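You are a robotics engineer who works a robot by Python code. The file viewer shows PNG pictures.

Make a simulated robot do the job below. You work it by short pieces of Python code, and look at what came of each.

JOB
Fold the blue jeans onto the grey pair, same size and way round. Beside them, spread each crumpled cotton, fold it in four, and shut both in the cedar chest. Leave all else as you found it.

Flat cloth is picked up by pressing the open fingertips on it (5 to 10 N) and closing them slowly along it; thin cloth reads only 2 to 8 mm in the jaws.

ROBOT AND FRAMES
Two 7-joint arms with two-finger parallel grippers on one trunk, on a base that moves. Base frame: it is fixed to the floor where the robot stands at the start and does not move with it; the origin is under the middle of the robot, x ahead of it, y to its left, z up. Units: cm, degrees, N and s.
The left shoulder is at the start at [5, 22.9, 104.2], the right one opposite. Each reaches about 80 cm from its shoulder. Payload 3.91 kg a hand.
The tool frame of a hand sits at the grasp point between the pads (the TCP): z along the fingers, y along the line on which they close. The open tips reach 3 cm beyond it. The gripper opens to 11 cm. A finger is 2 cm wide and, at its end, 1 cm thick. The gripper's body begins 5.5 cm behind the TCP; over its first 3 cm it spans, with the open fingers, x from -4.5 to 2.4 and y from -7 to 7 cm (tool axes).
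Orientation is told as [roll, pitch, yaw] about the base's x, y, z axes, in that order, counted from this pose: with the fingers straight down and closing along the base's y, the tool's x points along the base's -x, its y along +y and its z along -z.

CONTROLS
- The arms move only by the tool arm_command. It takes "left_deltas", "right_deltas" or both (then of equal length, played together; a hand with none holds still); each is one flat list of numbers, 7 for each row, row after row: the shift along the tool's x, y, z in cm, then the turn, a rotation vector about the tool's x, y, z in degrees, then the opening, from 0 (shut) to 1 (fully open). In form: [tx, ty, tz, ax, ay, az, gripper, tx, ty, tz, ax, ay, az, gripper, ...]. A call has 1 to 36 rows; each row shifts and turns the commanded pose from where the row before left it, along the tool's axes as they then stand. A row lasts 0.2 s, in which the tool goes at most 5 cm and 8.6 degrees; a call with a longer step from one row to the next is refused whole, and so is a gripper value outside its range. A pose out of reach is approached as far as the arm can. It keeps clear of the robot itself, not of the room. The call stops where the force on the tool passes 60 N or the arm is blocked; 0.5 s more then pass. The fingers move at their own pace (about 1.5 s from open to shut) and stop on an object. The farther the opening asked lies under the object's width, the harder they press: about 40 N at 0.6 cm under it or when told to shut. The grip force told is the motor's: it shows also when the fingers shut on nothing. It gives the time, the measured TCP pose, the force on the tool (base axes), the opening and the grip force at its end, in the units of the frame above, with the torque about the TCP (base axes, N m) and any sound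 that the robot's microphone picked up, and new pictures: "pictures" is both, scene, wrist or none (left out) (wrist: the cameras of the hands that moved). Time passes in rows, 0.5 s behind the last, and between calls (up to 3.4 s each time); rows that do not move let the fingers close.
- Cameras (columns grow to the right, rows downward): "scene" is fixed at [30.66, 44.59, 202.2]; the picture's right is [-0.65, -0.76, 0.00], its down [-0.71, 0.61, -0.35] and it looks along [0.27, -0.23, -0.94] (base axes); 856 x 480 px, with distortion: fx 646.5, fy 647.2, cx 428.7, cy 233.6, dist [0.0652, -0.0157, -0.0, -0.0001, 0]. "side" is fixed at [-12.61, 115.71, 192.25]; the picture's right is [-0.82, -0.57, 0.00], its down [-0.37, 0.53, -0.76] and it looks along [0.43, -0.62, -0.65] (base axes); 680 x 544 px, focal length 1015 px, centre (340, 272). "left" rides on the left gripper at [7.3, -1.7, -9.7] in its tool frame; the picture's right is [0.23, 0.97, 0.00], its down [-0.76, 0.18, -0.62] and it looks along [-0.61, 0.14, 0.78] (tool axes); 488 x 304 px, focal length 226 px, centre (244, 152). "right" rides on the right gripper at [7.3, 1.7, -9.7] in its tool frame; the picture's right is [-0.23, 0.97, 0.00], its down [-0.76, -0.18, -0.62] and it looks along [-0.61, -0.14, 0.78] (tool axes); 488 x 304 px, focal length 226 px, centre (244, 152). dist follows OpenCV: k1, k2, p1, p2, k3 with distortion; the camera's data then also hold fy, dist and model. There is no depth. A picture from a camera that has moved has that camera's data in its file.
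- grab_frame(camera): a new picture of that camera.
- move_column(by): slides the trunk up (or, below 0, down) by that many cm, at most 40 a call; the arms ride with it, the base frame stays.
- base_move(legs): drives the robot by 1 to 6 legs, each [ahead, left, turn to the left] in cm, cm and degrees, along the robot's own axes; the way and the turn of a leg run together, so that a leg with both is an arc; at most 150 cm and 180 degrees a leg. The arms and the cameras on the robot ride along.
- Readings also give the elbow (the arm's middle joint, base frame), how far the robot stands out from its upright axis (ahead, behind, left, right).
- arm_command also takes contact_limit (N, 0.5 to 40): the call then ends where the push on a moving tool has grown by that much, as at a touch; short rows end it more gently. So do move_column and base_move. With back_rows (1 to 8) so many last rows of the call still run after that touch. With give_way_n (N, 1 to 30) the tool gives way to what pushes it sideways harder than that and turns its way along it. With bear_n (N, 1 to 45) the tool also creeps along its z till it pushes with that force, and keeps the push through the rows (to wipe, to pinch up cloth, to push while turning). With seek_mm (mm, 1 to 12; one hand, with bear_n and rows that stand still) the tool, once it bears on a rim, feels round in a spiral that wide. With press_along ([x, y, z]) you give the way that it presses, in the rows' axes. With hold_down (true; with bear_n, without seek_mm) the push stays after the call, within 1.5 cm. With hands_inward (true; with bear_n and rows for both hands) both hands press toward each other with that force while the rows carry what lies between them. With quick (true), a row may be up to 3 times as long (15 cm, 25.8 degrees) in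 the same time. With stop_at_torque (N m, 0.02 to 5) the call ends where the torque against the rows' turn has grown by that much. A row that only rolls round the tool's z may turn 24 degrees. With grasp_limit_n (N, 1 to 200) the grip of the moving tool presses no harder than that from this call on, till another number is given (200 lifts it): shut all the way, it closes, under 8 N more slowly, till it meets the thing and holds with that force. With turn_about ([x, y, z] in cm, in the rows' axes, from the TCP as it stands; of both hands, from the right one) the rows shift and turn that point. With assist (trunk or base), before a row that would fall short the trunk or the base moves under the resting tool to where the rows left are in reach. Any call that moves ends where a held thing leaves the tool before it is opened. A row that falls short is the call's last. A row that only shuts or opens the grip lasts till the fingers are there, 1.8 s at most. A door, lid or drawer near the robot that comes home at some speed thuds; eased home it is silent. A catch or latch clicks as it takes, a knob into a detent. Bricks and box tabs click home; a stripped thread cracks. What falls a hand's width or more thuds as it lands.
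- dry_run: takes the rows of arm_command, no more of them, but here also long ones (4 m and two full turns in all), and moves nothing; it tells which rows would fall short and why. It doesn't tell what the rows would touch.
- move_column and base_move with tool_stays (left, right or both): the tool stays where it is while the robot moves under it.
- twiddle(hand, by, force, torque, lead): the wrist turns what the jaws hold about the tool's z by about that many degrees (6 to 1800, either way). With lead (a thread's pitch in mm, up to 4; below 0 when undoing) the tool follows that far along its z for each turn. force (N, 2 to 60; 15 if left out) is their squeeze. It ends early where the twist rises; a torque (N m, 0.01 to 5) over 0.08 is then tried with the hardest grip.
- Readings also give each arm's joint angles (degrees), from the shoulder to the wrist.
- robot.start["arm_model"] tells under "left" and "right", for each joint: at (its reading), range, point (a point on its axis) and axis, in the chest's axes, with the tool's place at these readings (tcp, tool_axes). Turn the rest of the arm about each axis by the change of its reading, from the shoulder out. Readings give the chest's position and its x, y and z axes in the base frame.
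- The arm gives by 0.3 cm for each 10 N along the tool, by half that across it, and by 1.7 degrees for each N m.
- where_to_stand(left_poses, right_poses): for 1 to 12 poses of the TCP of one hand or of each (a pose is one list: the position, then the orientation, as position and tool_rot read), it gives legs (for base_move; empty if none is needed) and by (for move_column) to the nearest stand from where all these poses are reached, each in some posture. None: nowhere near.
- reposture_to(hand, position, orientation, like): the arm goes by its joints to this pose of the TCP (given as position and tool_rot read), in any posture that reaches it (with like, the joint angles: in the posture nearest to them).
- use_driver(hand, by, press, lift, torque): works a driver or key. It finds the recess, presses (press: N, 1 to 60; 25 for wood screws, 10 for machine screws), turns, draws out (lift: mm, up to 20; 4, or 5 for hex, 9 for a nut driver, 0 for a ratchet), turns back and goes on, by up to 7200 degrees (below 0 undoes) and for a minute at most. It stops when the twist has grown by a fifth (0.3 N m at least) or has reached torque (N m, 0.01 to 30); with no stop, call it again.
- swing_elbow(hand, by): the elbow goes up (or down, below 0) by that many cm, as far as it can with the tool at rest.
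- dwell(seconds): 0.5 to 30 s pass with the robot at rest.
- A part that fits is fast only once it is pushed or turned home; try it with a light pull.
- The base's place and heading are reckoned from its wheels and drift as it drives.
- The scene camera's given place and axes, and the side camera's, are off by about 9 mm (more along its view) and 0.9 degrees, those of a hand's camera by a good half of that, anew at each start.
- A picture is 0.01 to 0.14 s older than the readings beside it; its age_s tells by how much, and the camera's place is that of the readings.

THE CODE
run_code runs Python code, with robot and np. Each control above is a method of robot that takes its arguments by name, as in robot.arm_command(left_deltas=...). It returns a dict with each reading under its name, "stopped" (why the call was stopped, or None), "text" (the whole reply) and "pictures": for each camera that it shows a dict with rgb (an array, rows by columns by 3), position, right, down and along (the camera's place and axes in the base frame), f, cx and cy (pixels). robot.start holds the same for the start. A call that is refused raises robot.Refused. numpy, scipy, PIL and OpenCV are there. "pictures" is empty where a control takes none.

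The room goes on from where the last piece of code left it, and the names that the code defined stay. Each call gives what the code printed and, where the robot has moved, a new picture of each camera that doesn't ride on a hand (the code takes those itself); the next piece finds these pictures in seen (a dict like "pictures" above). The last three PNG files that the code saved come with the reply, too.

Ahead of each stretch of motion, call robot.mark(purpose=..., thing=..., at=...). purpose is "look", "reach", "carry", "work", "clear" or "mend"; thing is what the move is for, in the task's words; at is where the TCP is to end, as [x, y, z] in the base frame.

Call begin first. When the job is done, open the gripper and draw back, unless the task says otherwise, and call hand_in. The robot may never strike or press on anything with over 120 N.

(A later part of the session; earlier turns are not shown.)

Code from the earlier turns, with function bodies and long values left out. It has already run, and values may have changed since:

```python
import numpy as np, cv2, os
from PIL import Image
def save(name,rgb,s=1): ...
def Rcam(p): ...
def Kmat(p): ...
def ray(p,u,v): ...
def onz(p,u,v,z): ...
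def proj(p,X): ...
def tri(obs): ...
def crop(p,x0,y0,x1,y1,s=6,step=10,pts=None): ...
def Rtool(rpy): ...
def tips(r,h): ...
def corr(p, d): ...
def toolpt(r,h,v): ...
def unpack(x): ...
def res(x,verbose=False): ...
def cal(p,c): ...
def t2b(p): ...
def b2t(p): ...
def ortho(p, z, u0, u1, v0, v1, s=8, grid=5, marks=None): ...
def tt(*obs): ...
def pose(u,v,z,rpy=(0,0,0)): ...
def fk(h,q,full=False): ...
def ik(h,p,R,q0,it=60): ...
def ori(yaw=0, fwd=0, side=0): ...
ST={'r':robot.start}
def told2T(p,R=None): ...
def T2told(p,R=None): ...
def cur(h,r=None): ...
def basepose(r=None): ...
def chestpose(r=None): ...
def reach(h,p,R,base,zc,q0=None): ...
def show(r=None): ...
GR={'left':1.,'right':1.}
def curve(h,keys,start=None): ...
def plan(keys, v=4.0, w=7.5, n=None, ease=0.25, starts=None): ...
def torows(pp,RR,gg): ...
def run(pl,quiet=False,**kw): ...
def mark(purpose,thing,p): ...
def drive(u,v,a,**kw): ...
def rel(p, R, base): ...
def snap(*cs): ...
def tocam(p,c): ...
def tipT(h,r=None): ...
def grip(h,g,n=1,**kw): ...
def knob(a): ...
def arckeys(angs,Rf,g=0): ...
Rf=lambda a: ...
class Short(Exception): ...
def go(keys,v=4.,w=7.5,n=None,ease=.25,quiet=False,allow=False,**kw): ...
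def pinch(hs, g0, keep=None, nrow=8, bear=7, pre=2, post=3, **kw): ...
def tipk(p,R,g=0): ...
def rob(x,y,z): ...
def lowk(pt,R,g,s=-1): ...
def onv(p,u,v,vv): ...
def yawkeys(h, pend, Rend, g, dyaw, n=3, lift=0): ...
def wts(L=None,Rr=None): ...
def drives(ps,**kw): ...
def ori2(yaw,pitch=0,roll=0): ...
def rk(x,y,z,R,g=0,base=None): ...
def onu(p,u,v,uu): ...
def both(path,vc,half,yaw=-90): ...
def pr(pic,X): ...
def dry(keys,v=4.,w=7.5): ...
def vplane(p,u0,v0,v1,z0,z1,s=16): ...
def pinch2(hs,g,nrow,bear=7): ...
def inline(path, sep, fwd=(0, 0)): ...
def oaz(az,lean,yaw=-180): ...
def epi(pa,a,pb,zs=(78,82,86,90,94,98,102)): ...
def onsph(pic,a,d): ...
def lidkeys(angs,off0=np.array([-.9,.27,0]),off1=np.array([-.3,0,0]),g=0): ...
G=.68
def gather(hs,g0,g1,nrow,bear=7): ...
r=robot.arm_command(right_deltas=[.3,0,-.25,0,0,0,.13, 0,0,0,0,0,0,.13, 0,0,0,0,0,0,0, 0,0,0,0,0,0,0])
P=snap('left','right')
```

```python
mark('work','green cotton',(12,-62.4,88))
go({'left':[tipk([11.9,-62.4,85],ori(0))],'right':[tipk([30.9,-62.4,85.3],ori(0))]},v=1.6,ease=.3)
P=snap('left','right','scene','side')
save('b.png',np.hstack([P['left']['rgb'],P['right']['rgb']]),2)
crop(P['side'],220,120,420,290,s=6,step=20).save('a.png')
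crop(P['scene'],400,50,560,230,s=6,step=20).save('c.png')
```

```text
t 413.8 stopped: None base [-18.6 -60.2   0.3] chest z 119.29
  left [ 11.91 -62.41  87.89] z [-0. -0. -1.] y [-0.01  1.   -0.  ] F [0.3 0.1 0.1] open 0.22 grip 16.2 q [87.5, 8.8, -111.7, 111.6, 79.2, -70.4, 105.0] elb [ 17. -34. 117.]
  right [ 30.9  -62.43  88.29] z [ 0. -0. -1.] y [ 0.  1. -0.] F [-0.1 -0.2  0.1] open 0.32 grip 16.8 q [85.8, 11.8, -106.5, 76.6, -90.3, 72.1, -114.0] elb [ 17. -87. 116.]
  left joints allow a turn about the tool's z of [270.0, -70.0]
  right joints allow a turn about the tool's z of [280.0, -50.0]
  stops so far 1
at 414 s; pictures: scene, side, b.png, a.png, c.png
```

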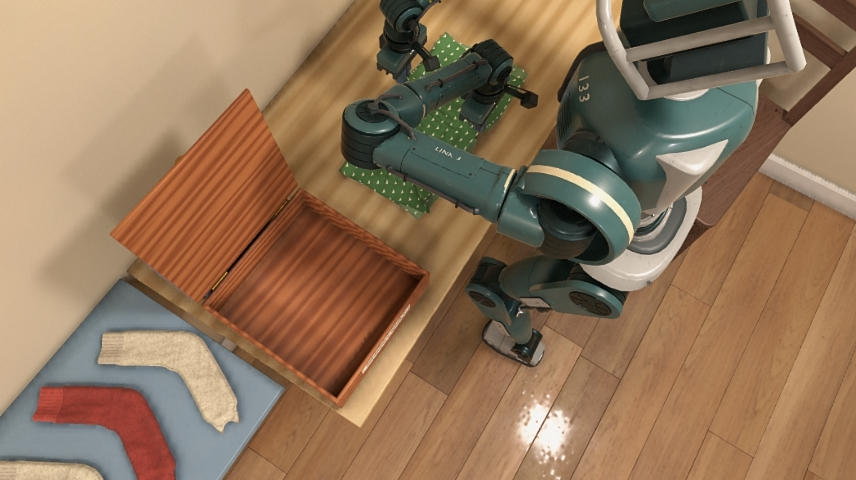

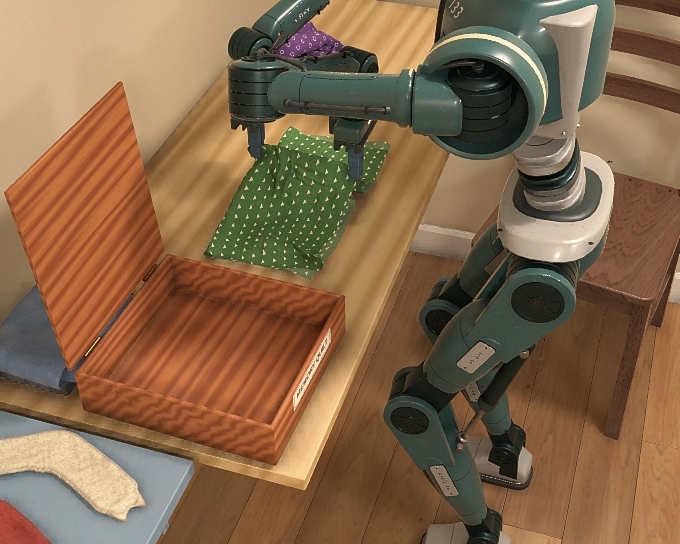

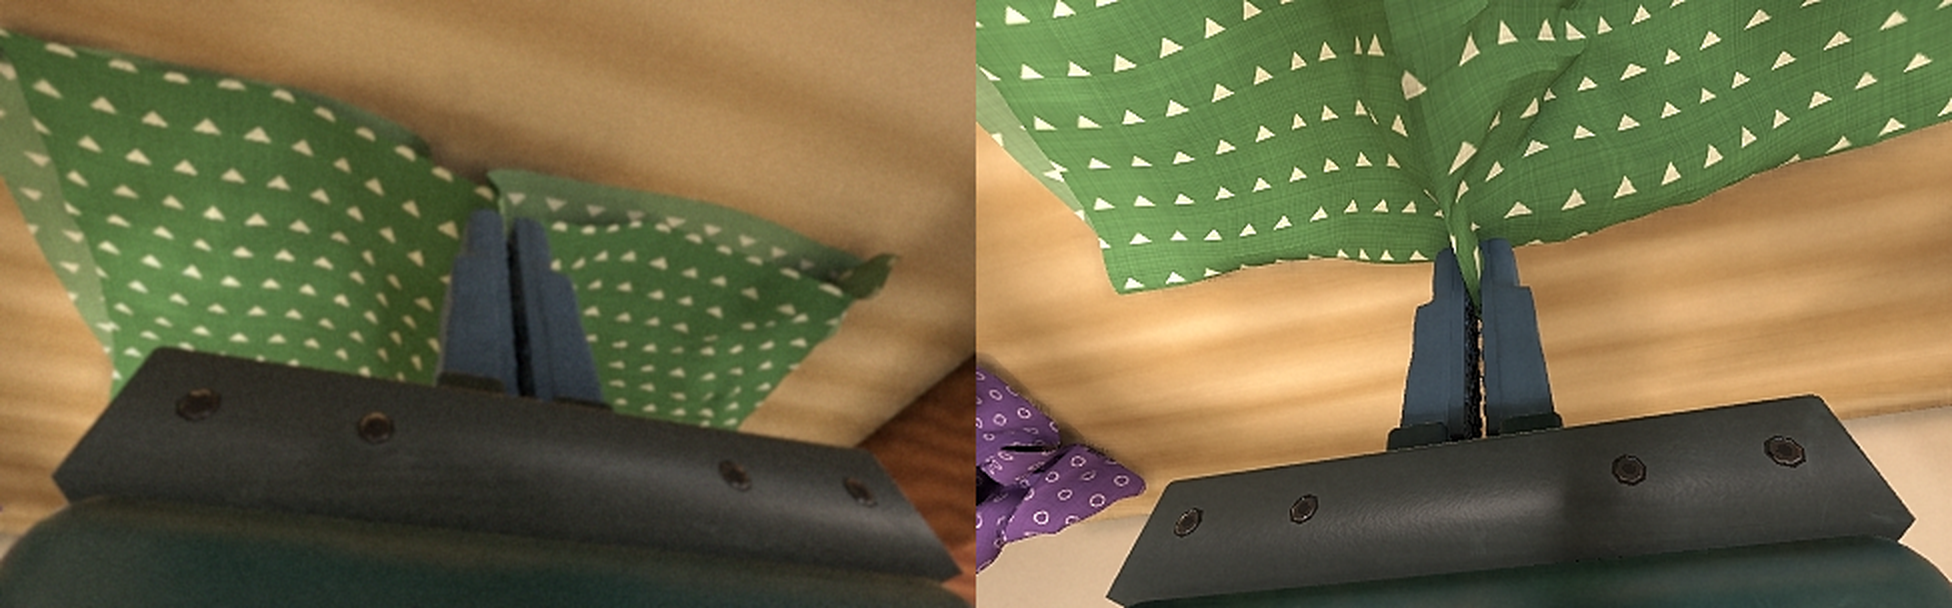

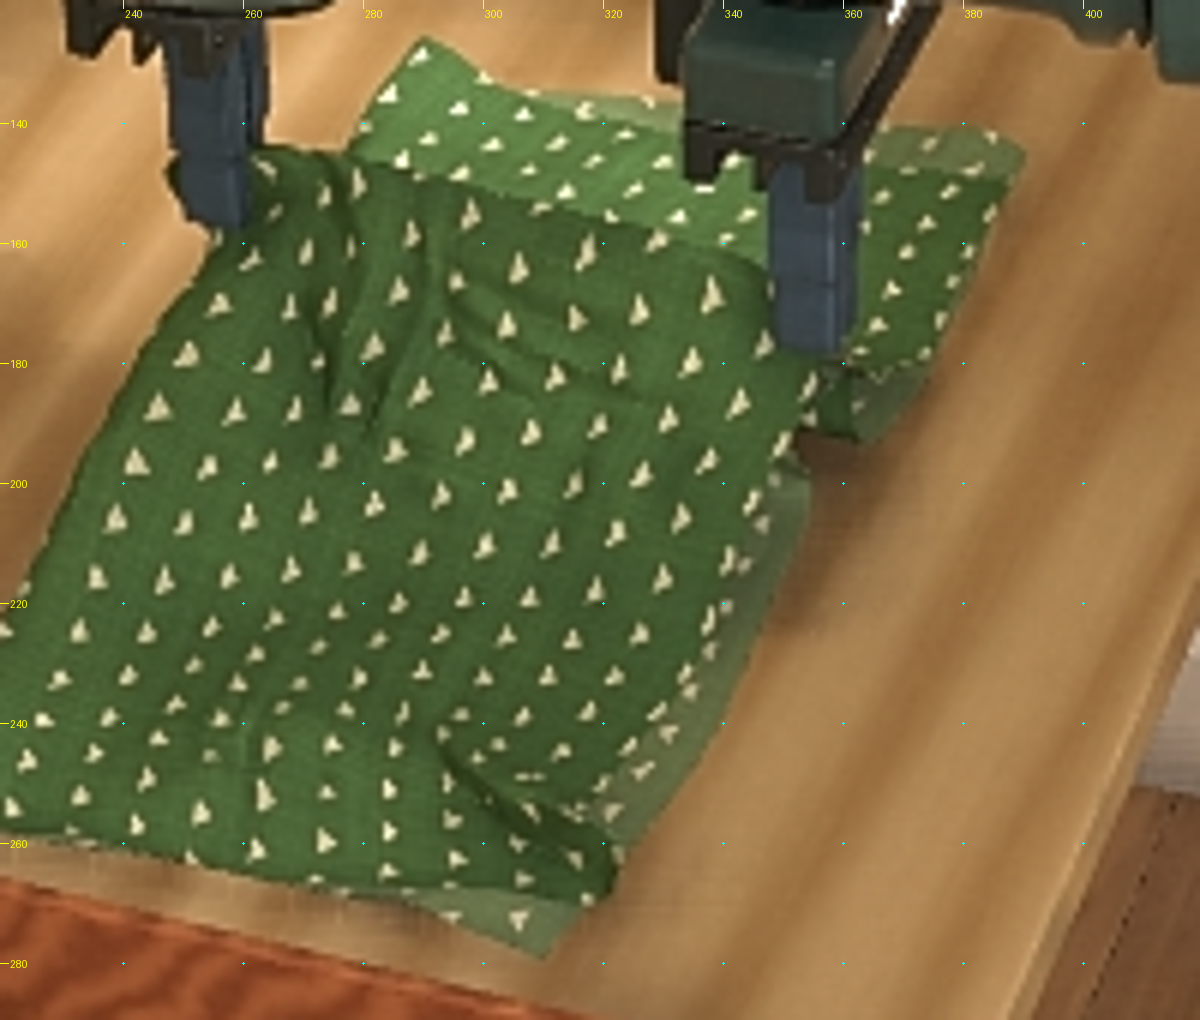

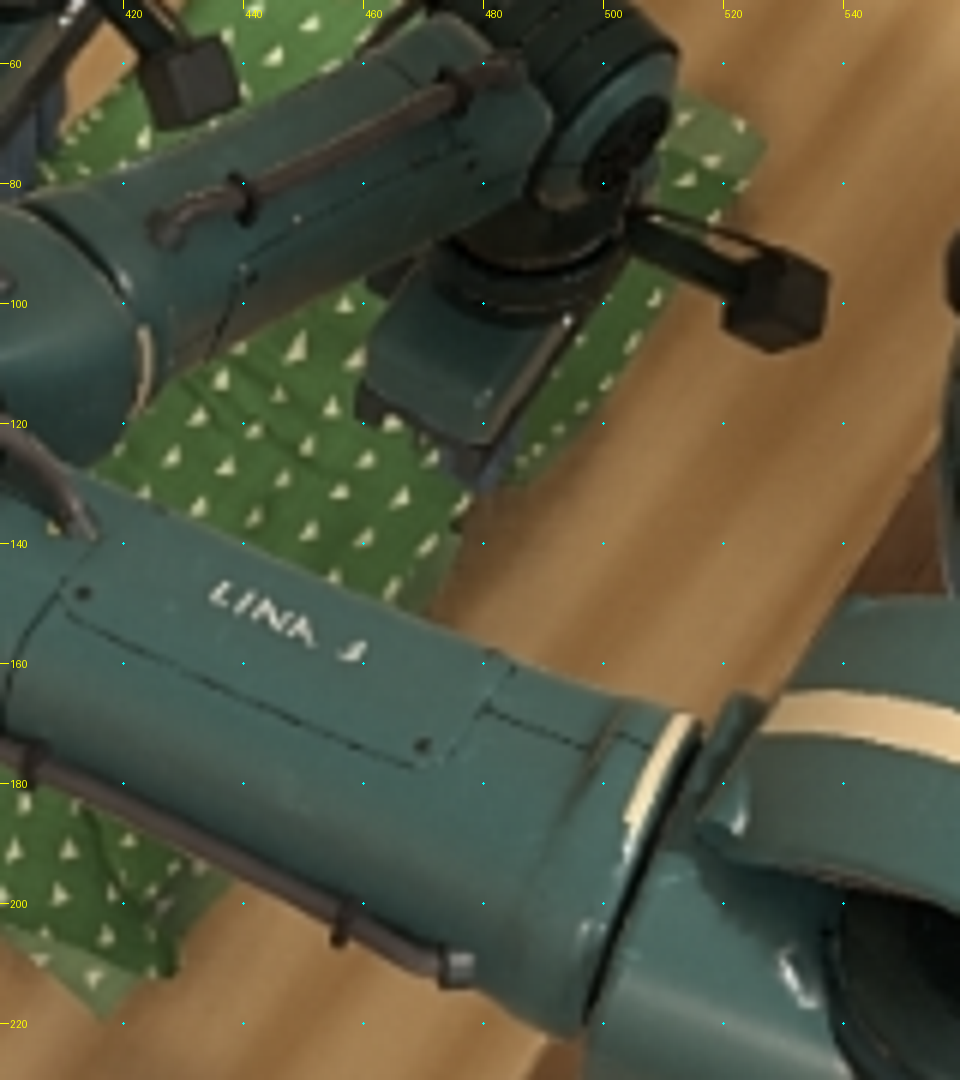

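```python
import inspect
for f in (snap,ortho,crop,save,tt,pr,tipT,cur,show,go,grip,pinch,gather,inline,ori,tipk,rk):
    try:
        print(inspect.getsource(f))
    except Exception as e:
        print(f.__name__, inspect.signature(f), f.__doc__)
show()
P=snap('left','right','scene','side')
print(type(P))
```

```text
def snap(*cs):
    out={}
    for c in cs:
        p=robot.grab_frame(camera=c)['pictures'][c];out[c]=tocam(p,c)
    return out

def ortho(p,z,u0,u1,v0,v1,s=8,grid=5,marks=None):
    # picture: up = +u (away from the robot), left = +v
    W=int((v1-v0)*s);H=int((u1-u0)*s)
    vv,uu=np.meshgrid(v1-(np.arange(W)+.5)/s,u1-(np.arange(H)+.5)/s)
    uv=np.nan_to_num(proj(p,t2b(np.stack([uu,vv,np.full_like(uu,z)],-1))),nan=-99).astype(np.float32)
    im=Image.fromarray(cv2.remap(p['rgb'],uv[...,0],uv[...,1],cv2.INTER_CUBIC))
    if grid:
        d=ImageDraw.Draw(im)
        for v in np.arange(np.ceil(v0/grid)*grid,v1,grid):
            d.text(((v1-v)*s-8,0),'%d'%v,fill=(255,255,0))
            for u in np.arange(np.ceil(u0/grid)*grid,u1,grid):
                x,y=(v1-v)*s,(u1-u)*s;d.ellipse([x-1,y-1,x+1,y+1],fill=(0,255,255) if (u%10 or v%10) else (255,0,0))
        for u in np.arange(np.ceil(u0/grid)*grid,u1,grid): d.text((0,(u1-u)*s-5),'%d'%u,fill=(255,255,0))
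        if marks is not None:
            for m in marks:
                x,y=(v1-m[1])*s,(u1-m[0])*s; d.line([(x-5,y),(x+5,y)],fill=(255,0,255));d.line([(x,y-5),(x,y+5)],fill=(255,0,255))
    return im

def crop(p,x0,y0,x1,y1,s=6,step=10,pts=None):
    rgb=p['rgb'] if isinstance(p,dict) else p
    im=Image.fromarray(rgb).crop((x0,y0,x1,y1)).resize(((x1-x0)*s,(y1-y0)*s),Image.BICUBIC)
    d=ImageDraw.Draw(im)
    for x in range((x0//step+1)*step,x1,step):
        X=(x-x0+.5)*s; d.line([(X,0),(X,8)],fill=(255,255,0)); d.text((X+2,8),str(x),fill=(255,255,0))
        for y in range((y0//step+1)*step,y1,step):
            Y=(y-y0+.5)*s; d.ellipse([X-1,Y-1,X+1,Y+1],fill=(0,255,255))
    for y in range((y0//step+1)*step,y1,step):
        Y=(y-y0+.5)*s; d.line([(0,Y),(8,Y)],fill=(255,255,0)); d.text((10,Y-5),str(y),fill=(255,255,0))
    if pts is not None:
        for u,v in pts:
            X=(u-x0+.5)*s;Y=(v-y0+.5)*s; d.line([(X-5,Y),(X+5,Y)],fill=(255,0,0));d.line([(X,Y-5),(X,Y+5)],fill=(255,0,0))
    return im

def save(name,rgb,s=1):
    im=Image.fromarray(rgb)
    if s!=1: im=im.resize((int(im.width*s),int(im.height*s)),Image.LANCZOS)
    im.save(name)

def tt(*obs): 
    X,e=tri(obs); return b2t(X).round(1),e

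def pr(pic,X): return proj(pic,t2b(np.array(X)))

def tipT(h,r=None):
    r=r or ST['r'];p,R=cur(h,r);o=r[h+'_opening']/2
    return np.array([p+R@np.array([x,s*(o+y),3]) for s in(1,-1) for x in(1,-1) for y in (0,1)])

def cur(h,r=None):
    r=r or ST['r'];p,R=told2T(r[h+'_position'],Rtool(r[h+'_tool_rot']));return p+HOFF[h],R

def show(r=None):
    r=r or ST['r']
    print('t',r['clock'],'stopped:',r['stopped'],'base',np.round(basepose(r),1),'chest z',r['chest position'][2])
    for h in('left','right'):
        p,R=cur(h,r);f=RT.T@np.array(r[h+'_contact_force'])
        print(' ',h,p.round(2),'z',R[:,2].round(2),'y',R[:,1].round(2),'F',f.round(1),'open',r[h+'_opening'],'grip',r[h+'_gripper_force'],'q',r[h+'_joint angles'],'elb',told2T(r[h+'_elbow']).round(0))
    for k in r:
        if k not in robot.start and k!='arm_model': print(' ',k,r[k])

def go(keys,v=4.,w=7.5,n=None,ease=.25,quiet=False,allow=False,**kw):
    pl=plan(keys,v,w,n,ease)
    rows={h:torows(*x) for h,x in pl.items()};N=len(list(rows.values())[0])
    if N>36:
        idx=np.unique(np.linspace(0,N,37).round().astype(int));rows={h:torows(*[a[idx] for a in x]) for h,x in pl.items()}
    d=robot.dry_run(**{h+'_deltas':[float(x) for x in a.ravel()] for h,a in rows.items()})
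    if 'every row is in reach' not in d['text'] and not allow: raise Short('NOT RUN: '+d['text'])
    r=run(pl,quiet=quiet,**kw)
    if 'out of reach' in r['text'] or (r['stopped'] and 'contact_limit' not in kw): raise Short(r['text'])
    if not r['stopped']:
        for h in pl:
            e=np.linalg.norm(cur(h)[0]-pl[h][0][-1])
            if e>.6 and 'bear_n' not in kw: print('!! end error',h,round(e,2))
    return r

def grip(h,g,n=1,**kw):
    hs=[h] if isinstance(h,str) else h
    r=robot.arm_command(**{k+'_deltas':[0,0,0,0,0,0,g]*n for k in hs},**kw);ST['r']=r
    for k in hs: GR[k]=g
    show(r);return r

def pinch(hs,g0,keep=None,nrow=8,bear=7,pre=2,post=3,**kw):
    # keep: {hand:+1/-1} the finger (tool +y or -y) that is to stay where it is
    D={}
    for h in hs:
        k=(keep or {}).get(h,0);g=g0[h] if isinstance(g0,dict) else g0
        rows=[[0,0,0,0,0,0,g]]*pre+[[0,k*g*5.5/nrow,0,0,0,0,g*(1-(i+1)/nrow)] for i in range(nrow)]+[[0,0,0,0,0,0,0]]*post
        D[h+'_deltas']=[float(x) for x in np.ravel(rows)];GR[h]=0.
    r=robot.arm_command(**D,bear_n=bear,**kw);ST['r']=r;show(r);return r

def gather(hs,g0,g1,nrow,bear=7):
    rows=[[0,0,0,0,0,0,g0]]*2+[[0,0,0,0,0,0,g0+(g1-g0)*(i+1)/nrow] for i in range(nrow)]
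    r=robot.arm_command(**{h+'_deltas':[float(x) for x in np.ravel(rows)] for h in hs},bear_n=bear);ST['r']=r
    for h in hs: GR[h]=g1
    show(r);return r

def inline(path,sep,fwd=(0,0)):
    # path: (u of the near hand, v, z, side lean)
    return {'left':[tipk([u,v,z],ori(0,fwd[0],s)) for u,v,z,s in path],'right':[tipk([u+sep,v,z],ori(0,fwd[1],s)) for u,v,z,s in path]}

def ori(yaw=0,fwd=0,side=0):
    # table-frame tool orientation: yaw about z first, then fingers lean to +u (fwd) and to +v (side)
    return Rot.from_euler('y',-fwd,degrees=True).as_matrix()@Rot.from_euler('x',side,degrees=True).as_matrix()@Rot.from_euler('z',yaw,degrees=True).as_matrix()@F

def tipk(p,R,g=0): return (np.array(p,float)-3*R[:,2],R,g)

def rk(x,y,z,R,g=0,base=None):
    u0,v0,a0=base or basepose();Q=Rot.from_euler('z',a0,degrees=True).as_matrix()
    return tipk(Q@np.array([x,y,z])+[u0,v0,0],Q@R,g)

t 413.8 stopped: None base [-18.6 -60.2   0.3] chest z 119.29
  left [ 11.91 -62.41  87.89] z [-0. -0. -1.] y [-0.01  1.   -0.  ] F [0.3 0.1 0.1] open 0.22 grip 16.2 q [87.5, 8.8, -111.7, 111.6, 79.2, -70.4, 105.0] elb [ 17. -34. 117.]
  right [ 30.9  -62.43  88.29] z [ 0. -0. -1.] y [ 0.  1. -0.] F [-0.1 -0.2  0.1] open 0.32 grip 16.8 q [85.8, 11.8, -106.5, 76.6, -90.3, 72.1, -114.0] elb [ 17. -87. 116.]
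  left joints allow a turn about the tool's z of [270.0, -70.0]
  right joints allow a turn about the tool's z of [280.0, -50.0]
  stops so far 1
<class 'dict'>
at 414 s; pictures: none, as the robot has not moved
```

```python
save('l.png',P['left']['rgb'],2.5)
save('r.png',P['right']['rgb'],2.5)
a=pr(P['side'],[20,-62.4,82]);b=pr(P['scene'],[20,-62.4,82]);print(a,b)
im1=crop(P['side'],int(a[0])-110,int(a[1])-90,int(a[0])+110,int(a[1])+90,4,20,pts=pr(P['side'],tipT('left')))
im2=crop(P['scene'],int(b[0])-110,int(b[1])-90,int(b[0])+110,int(b[1])+90,4,20,pts=pr(P['scene'],tipT('left')))
W=Image.new('RGB',(im1.width*2,im1.height));W.paste(im1,(0,0));W.paste(im2,(im1.width,0));W.save('c.png')
for c in P: print(c,b2t(P[c]['position']) if 'position' in P[c] else P[c].keys())
```

```text
[314.43871716 178.37298371] [446.37032283 113.40676218]
left [  4.87568445 -64.59131684  97.67899352]
right [ 22.49310218 -60.76054723  98.00145906]
scene [-13.4584652    1.87276115 202.31019643]
side [-32.75229392  82.32411457 192.1757446 ]
at 414 s; pictures: l.png, r.png, c.png
```

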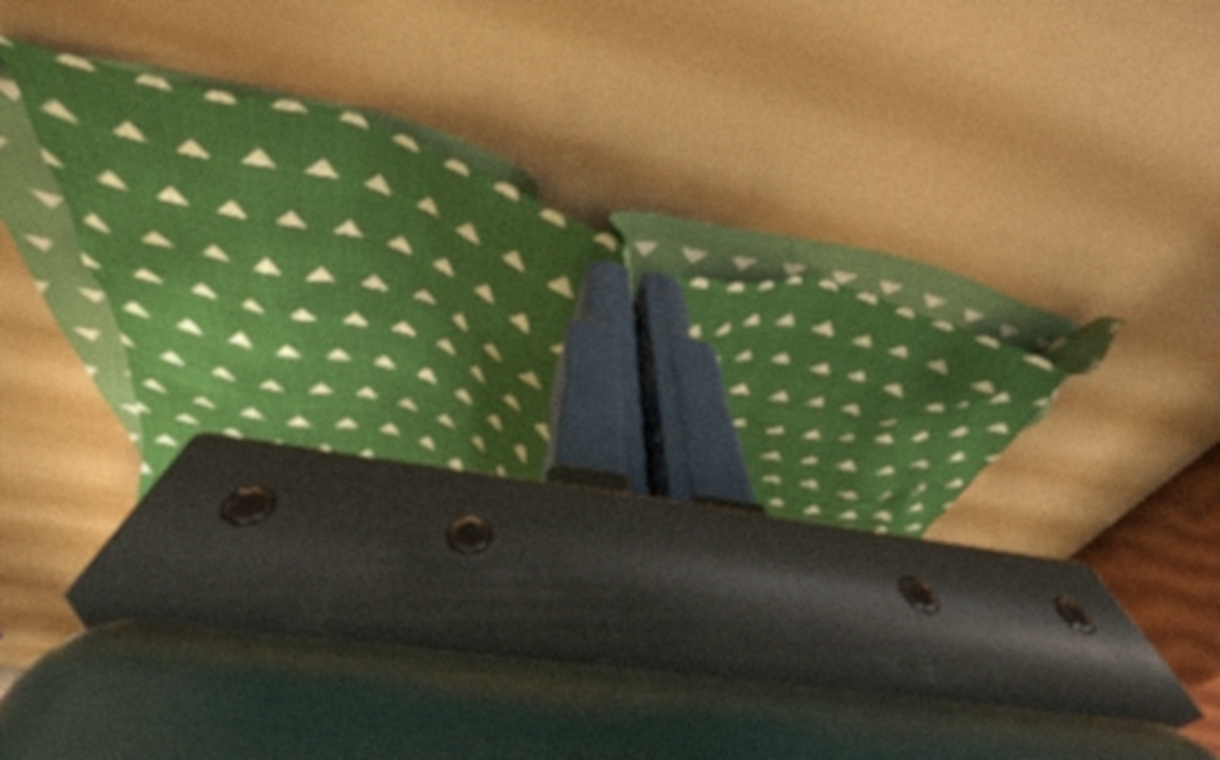

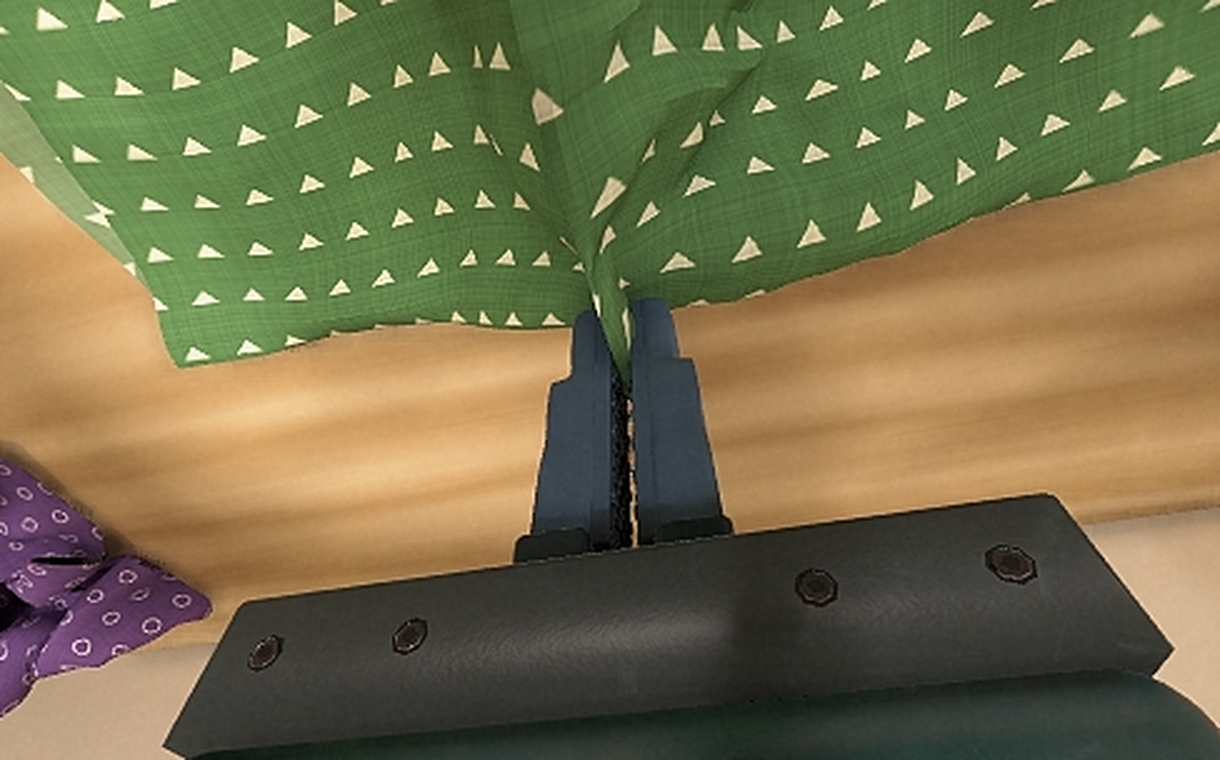

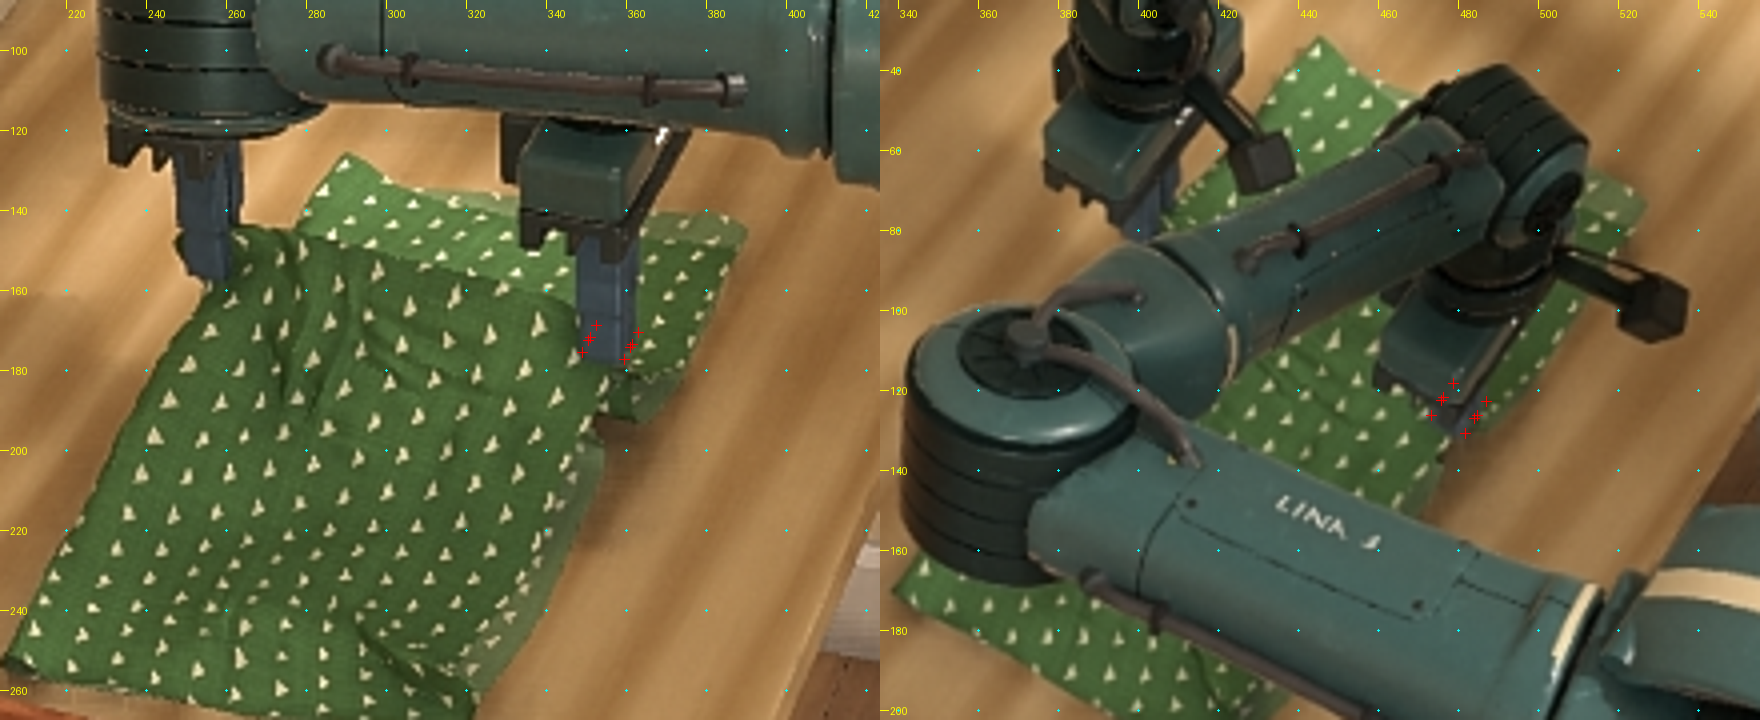

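```python
L=P['left'];S=P['side']
for name,(x,y) in {'apexL':(245,86),'right low':(214,77),'mid':(300,91),'c':(249,94)}.items():
    print(name)
    for z in (78,80,81,82,83,84,85):
        X=b2t(onz(L,x,y,z));print('  ',X.round(1),pr(S,X).round(1),pr(P['scene'],X).round(1))
pts=[pr(S,b2t(onz(L,245,86,z))) for z in (78,80,82,84)]
crop(S,325,160,385,230,14,10,pts=pts).save('c.png')
crop(L,180,55,320,135,10,10).save('l.png')
pts=[pr(P['scene'],b2t(onz(L,245,86,z))) for z in (78,80,82,84)]
crop(P['scene'],450,105,520,165,14,10,pts=pts).save('s.png')
```

```text
apexL
   [ 12.5 -62.5  78. ] [353.3 202.5] [475.4 139. ]
   [ 11.7 -62.8  80. ] [357.6 194. ] [479.8 135.5]
   [ 11.3 -62.9  81. ] [359.8 189.6] [482.  133.7]
   [ 10.9 -63.   82. ] [362.  185.3] [484.3 131.8]
   [ 10.5 -63.1  83. ] [364.2 180.9] [486.6 130. ]
   [ 10.2 -63.2  84. ] [366.5 176.5] [489.  128.1]
   [  9.8 -63.3  85. ] [368.7 172.1] [491.4 126.1]
right low
   [ 12.3 -65.4  78. ] [358.6 194. ] [482.6 129.7]
   [ 11.6 -65.3  80. ] [362.4 186.3] [486.4 127. ]
   [ 11.2 -65.3  81. ] [364.3 182.5] [488.3 125.6]
   [ 10.8 -65.2  82. ] [366.2 178.6] [490.2 124.2]
   [ 10.4 -65.2  83. ] [368.2 174.6] [492.2 122.7]
   [ 10.1 -65.1  84. ] [370.1 170.7] [494.2 121.3]
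   [  9.7 -65.1  85. ] [372.1 166.7] [496.2 119.8]
mid
   [ 11.8 -57.6  78. ] [348.9 218.9] [466.4 158.1]
   [ 11.1 -58.3  80. ] [353.7 208.6] [471.6 152.8]
   [ 10.7 -58.6  81. ] [356.2 203.4] [474.3 150.1]
   [ 10.4 -59.   82. ] [358.6 198.2] [477.  147.3]
   [ 10.  -59.3  83. ] [361.1 193. ] [479.8 144.5]
   [  9.7 -59.7  84. ] [363.5 187.7] [482.6 141.7]
   [  9.3 -60.1  85. ] [366.  182.4] [485.4 138.9]
c
   [ 13.1 -62.   78. ] [349.1 203.5] [471.5 139.5]
   [ 12.3 -62.3  80. ] [353.8 194.9] [476.3 135.9]
   [ 11.9 -62.4  81. ] [356.2 190.5] [478.7 134. ]
   [ 11.5 -62.5  82. ] [358.6 186.1] [481.2 132.2]
   [ 11.  -62.7  83. ] [361.1 181.7] [483.7 130.3]
   [ 10.6 -62.8  84. ] [363.5 177.2] [486.2 128.4]
   [ 10.2 -62.9  85. ] [366.  172.7] [488.8 126.4]
at 414 s; pictures: c.png, l.png, s.png
```

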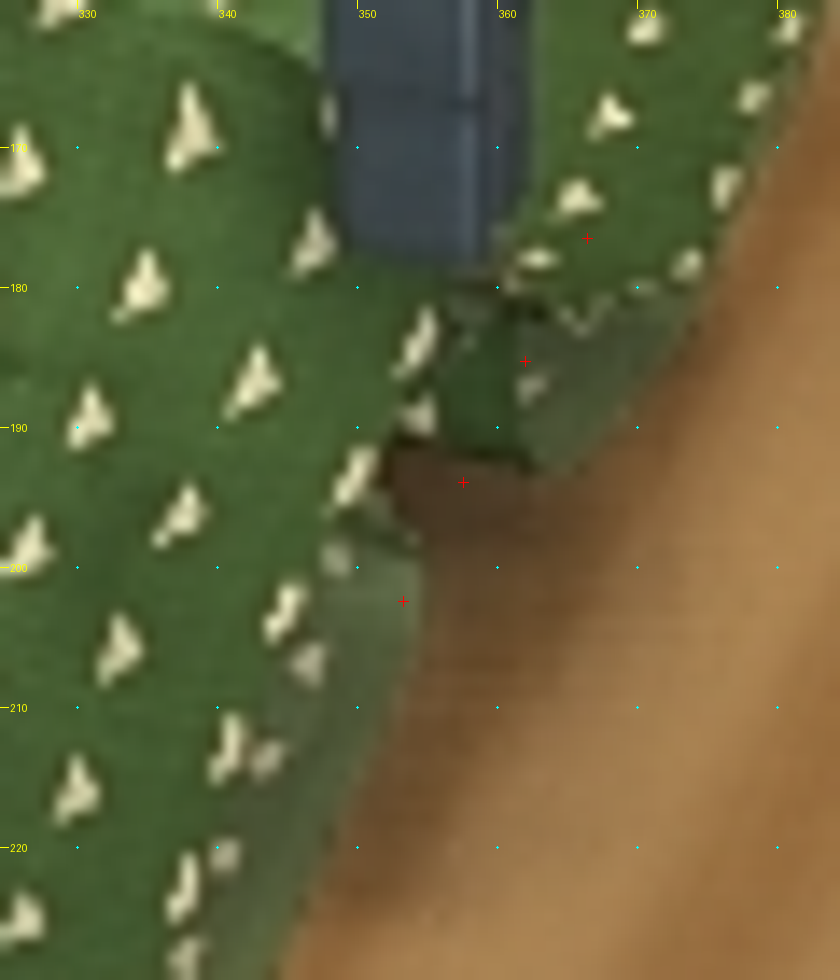

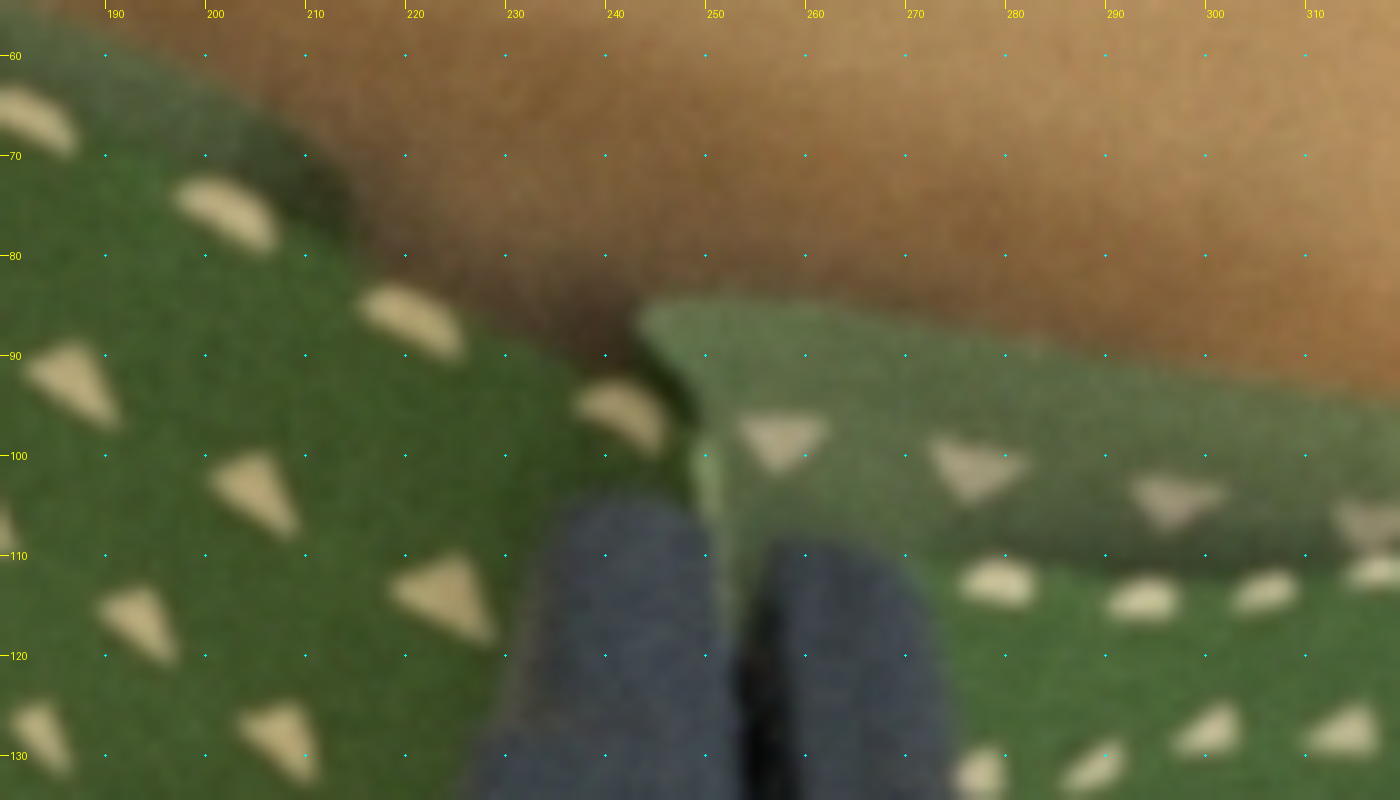

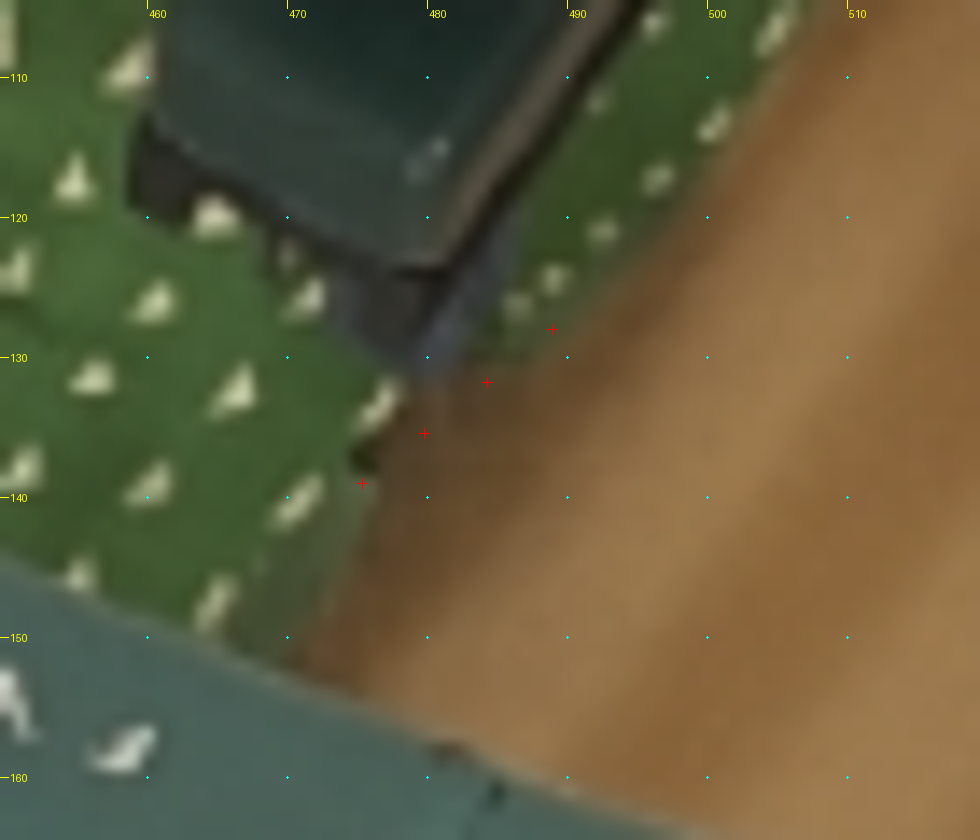

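```python
ortho(L,78,2,36,-92,-34,20,2).save('l.png')
ortho(S,78,2,38,-92,-34,20,2).save('c.png')
ortho(P['right'],78,10,38,-92,-34,20,2).save('s.png')
```

```text
at 414 s; pictures: l.png, c.png, s.png
```

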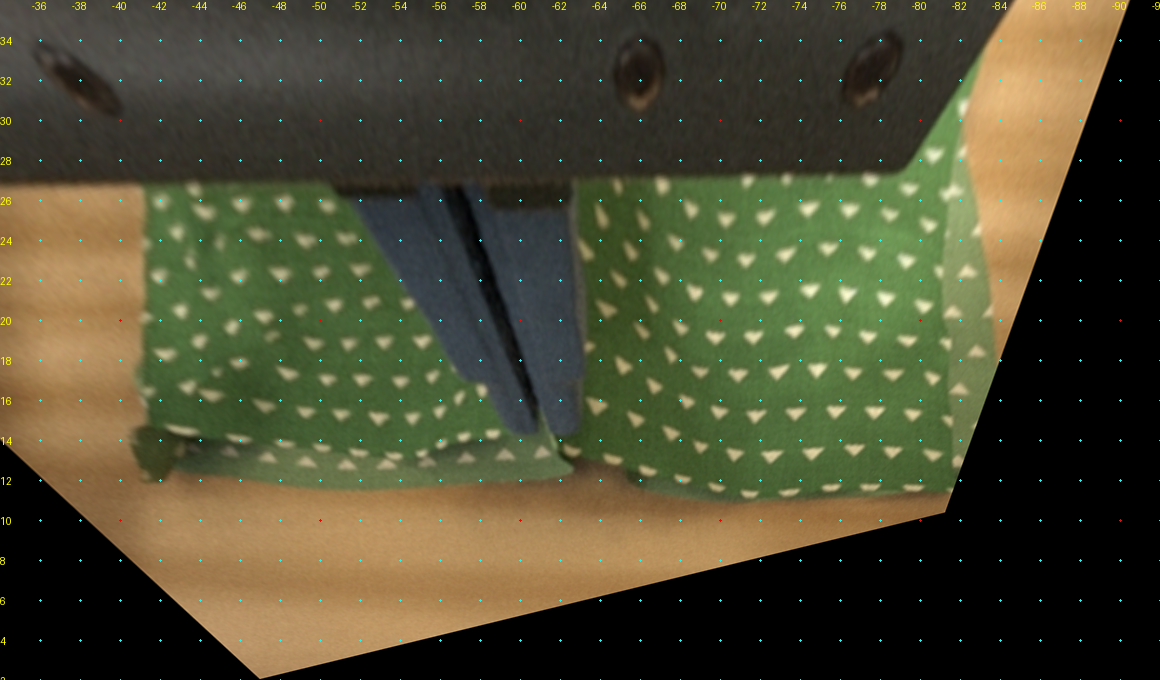

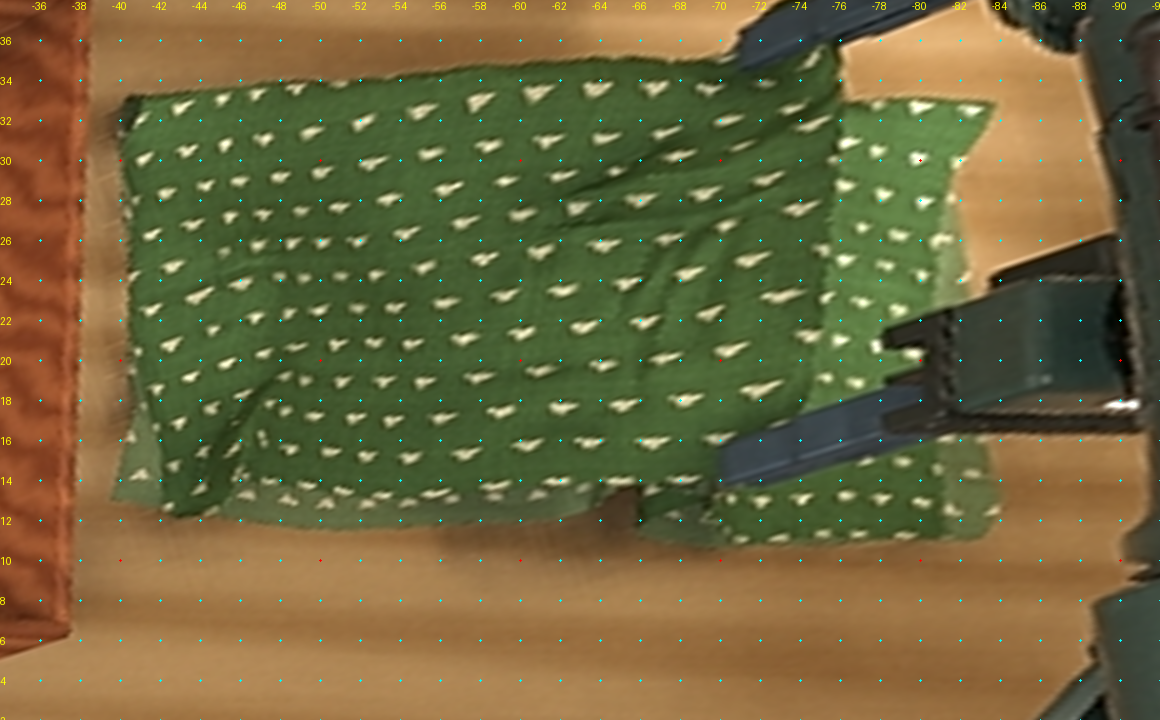

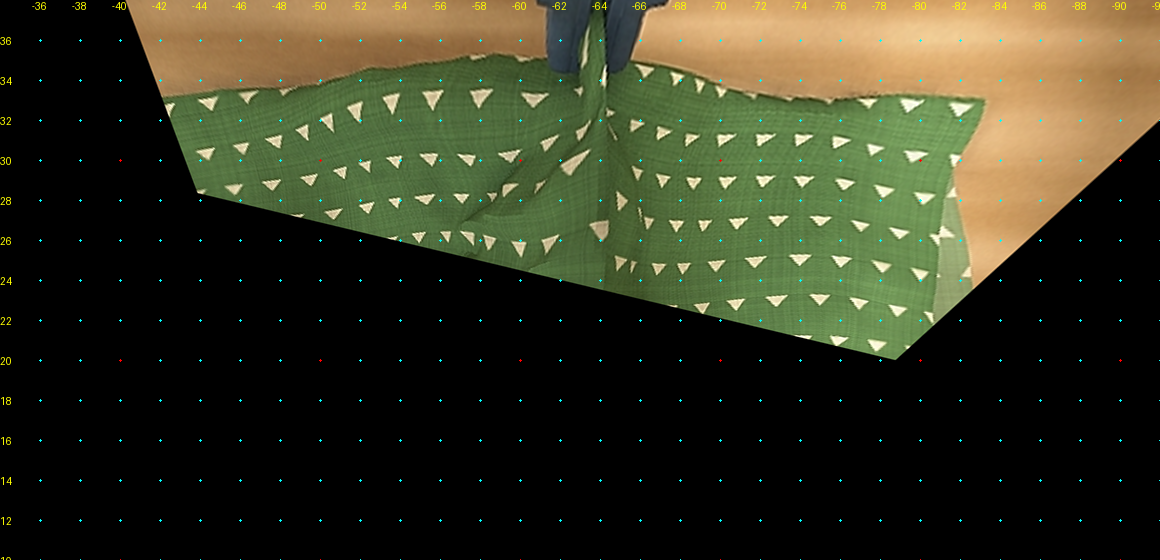

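```python
mark('mend','green cotton',[15,-62.4,86.5])
go({'left':[tipk([16.2,-62.4,83.8],ori(0,24),0)]},v=1.5,w=5)
P=snap('left','right','scene','side')
L=P['left'];S=P['side']
save('l.png',L['rgb'],2.5)
crop(S,290,130,400,240,8,10,pts=pr(S,tipT('left'))).save('c.png')
ortho(L,78.5,6,24,-78,-48,36,2).save('s.png')
```

```text
t 415.6 stopped: None base [-18.6 -60.2   0.3] chest z 119.29
  left [ 15.02 -62.45  86.5 ] z [ 0.41  0.   -0.91] y [0.   1.   0.01] F [0.1 0.1 0.3] open 0.22 grip 16.5 q [88.3, 3.0, -119.7, 115.6, 52.5, -76.6, 123.4] elb [ 17. -37. 117.]
  right [ 30.91 -62.44  88.25] z [ 0. -0. -1.] y [ 0.  1. -0.] F [ 0.2  0.2 -0.1] open 0.32 grip 17.2 q [85.8, 11.8, -106.5, 76.5, -90.3, 72.1, -114.0] elb [ 17. -87. 116.]
  left joints allow a turn about the tool's z of [160.0, -120.0]
  stops so far 1
at 416 s; pictures: scene, side, l.png, c.png, s.png
```

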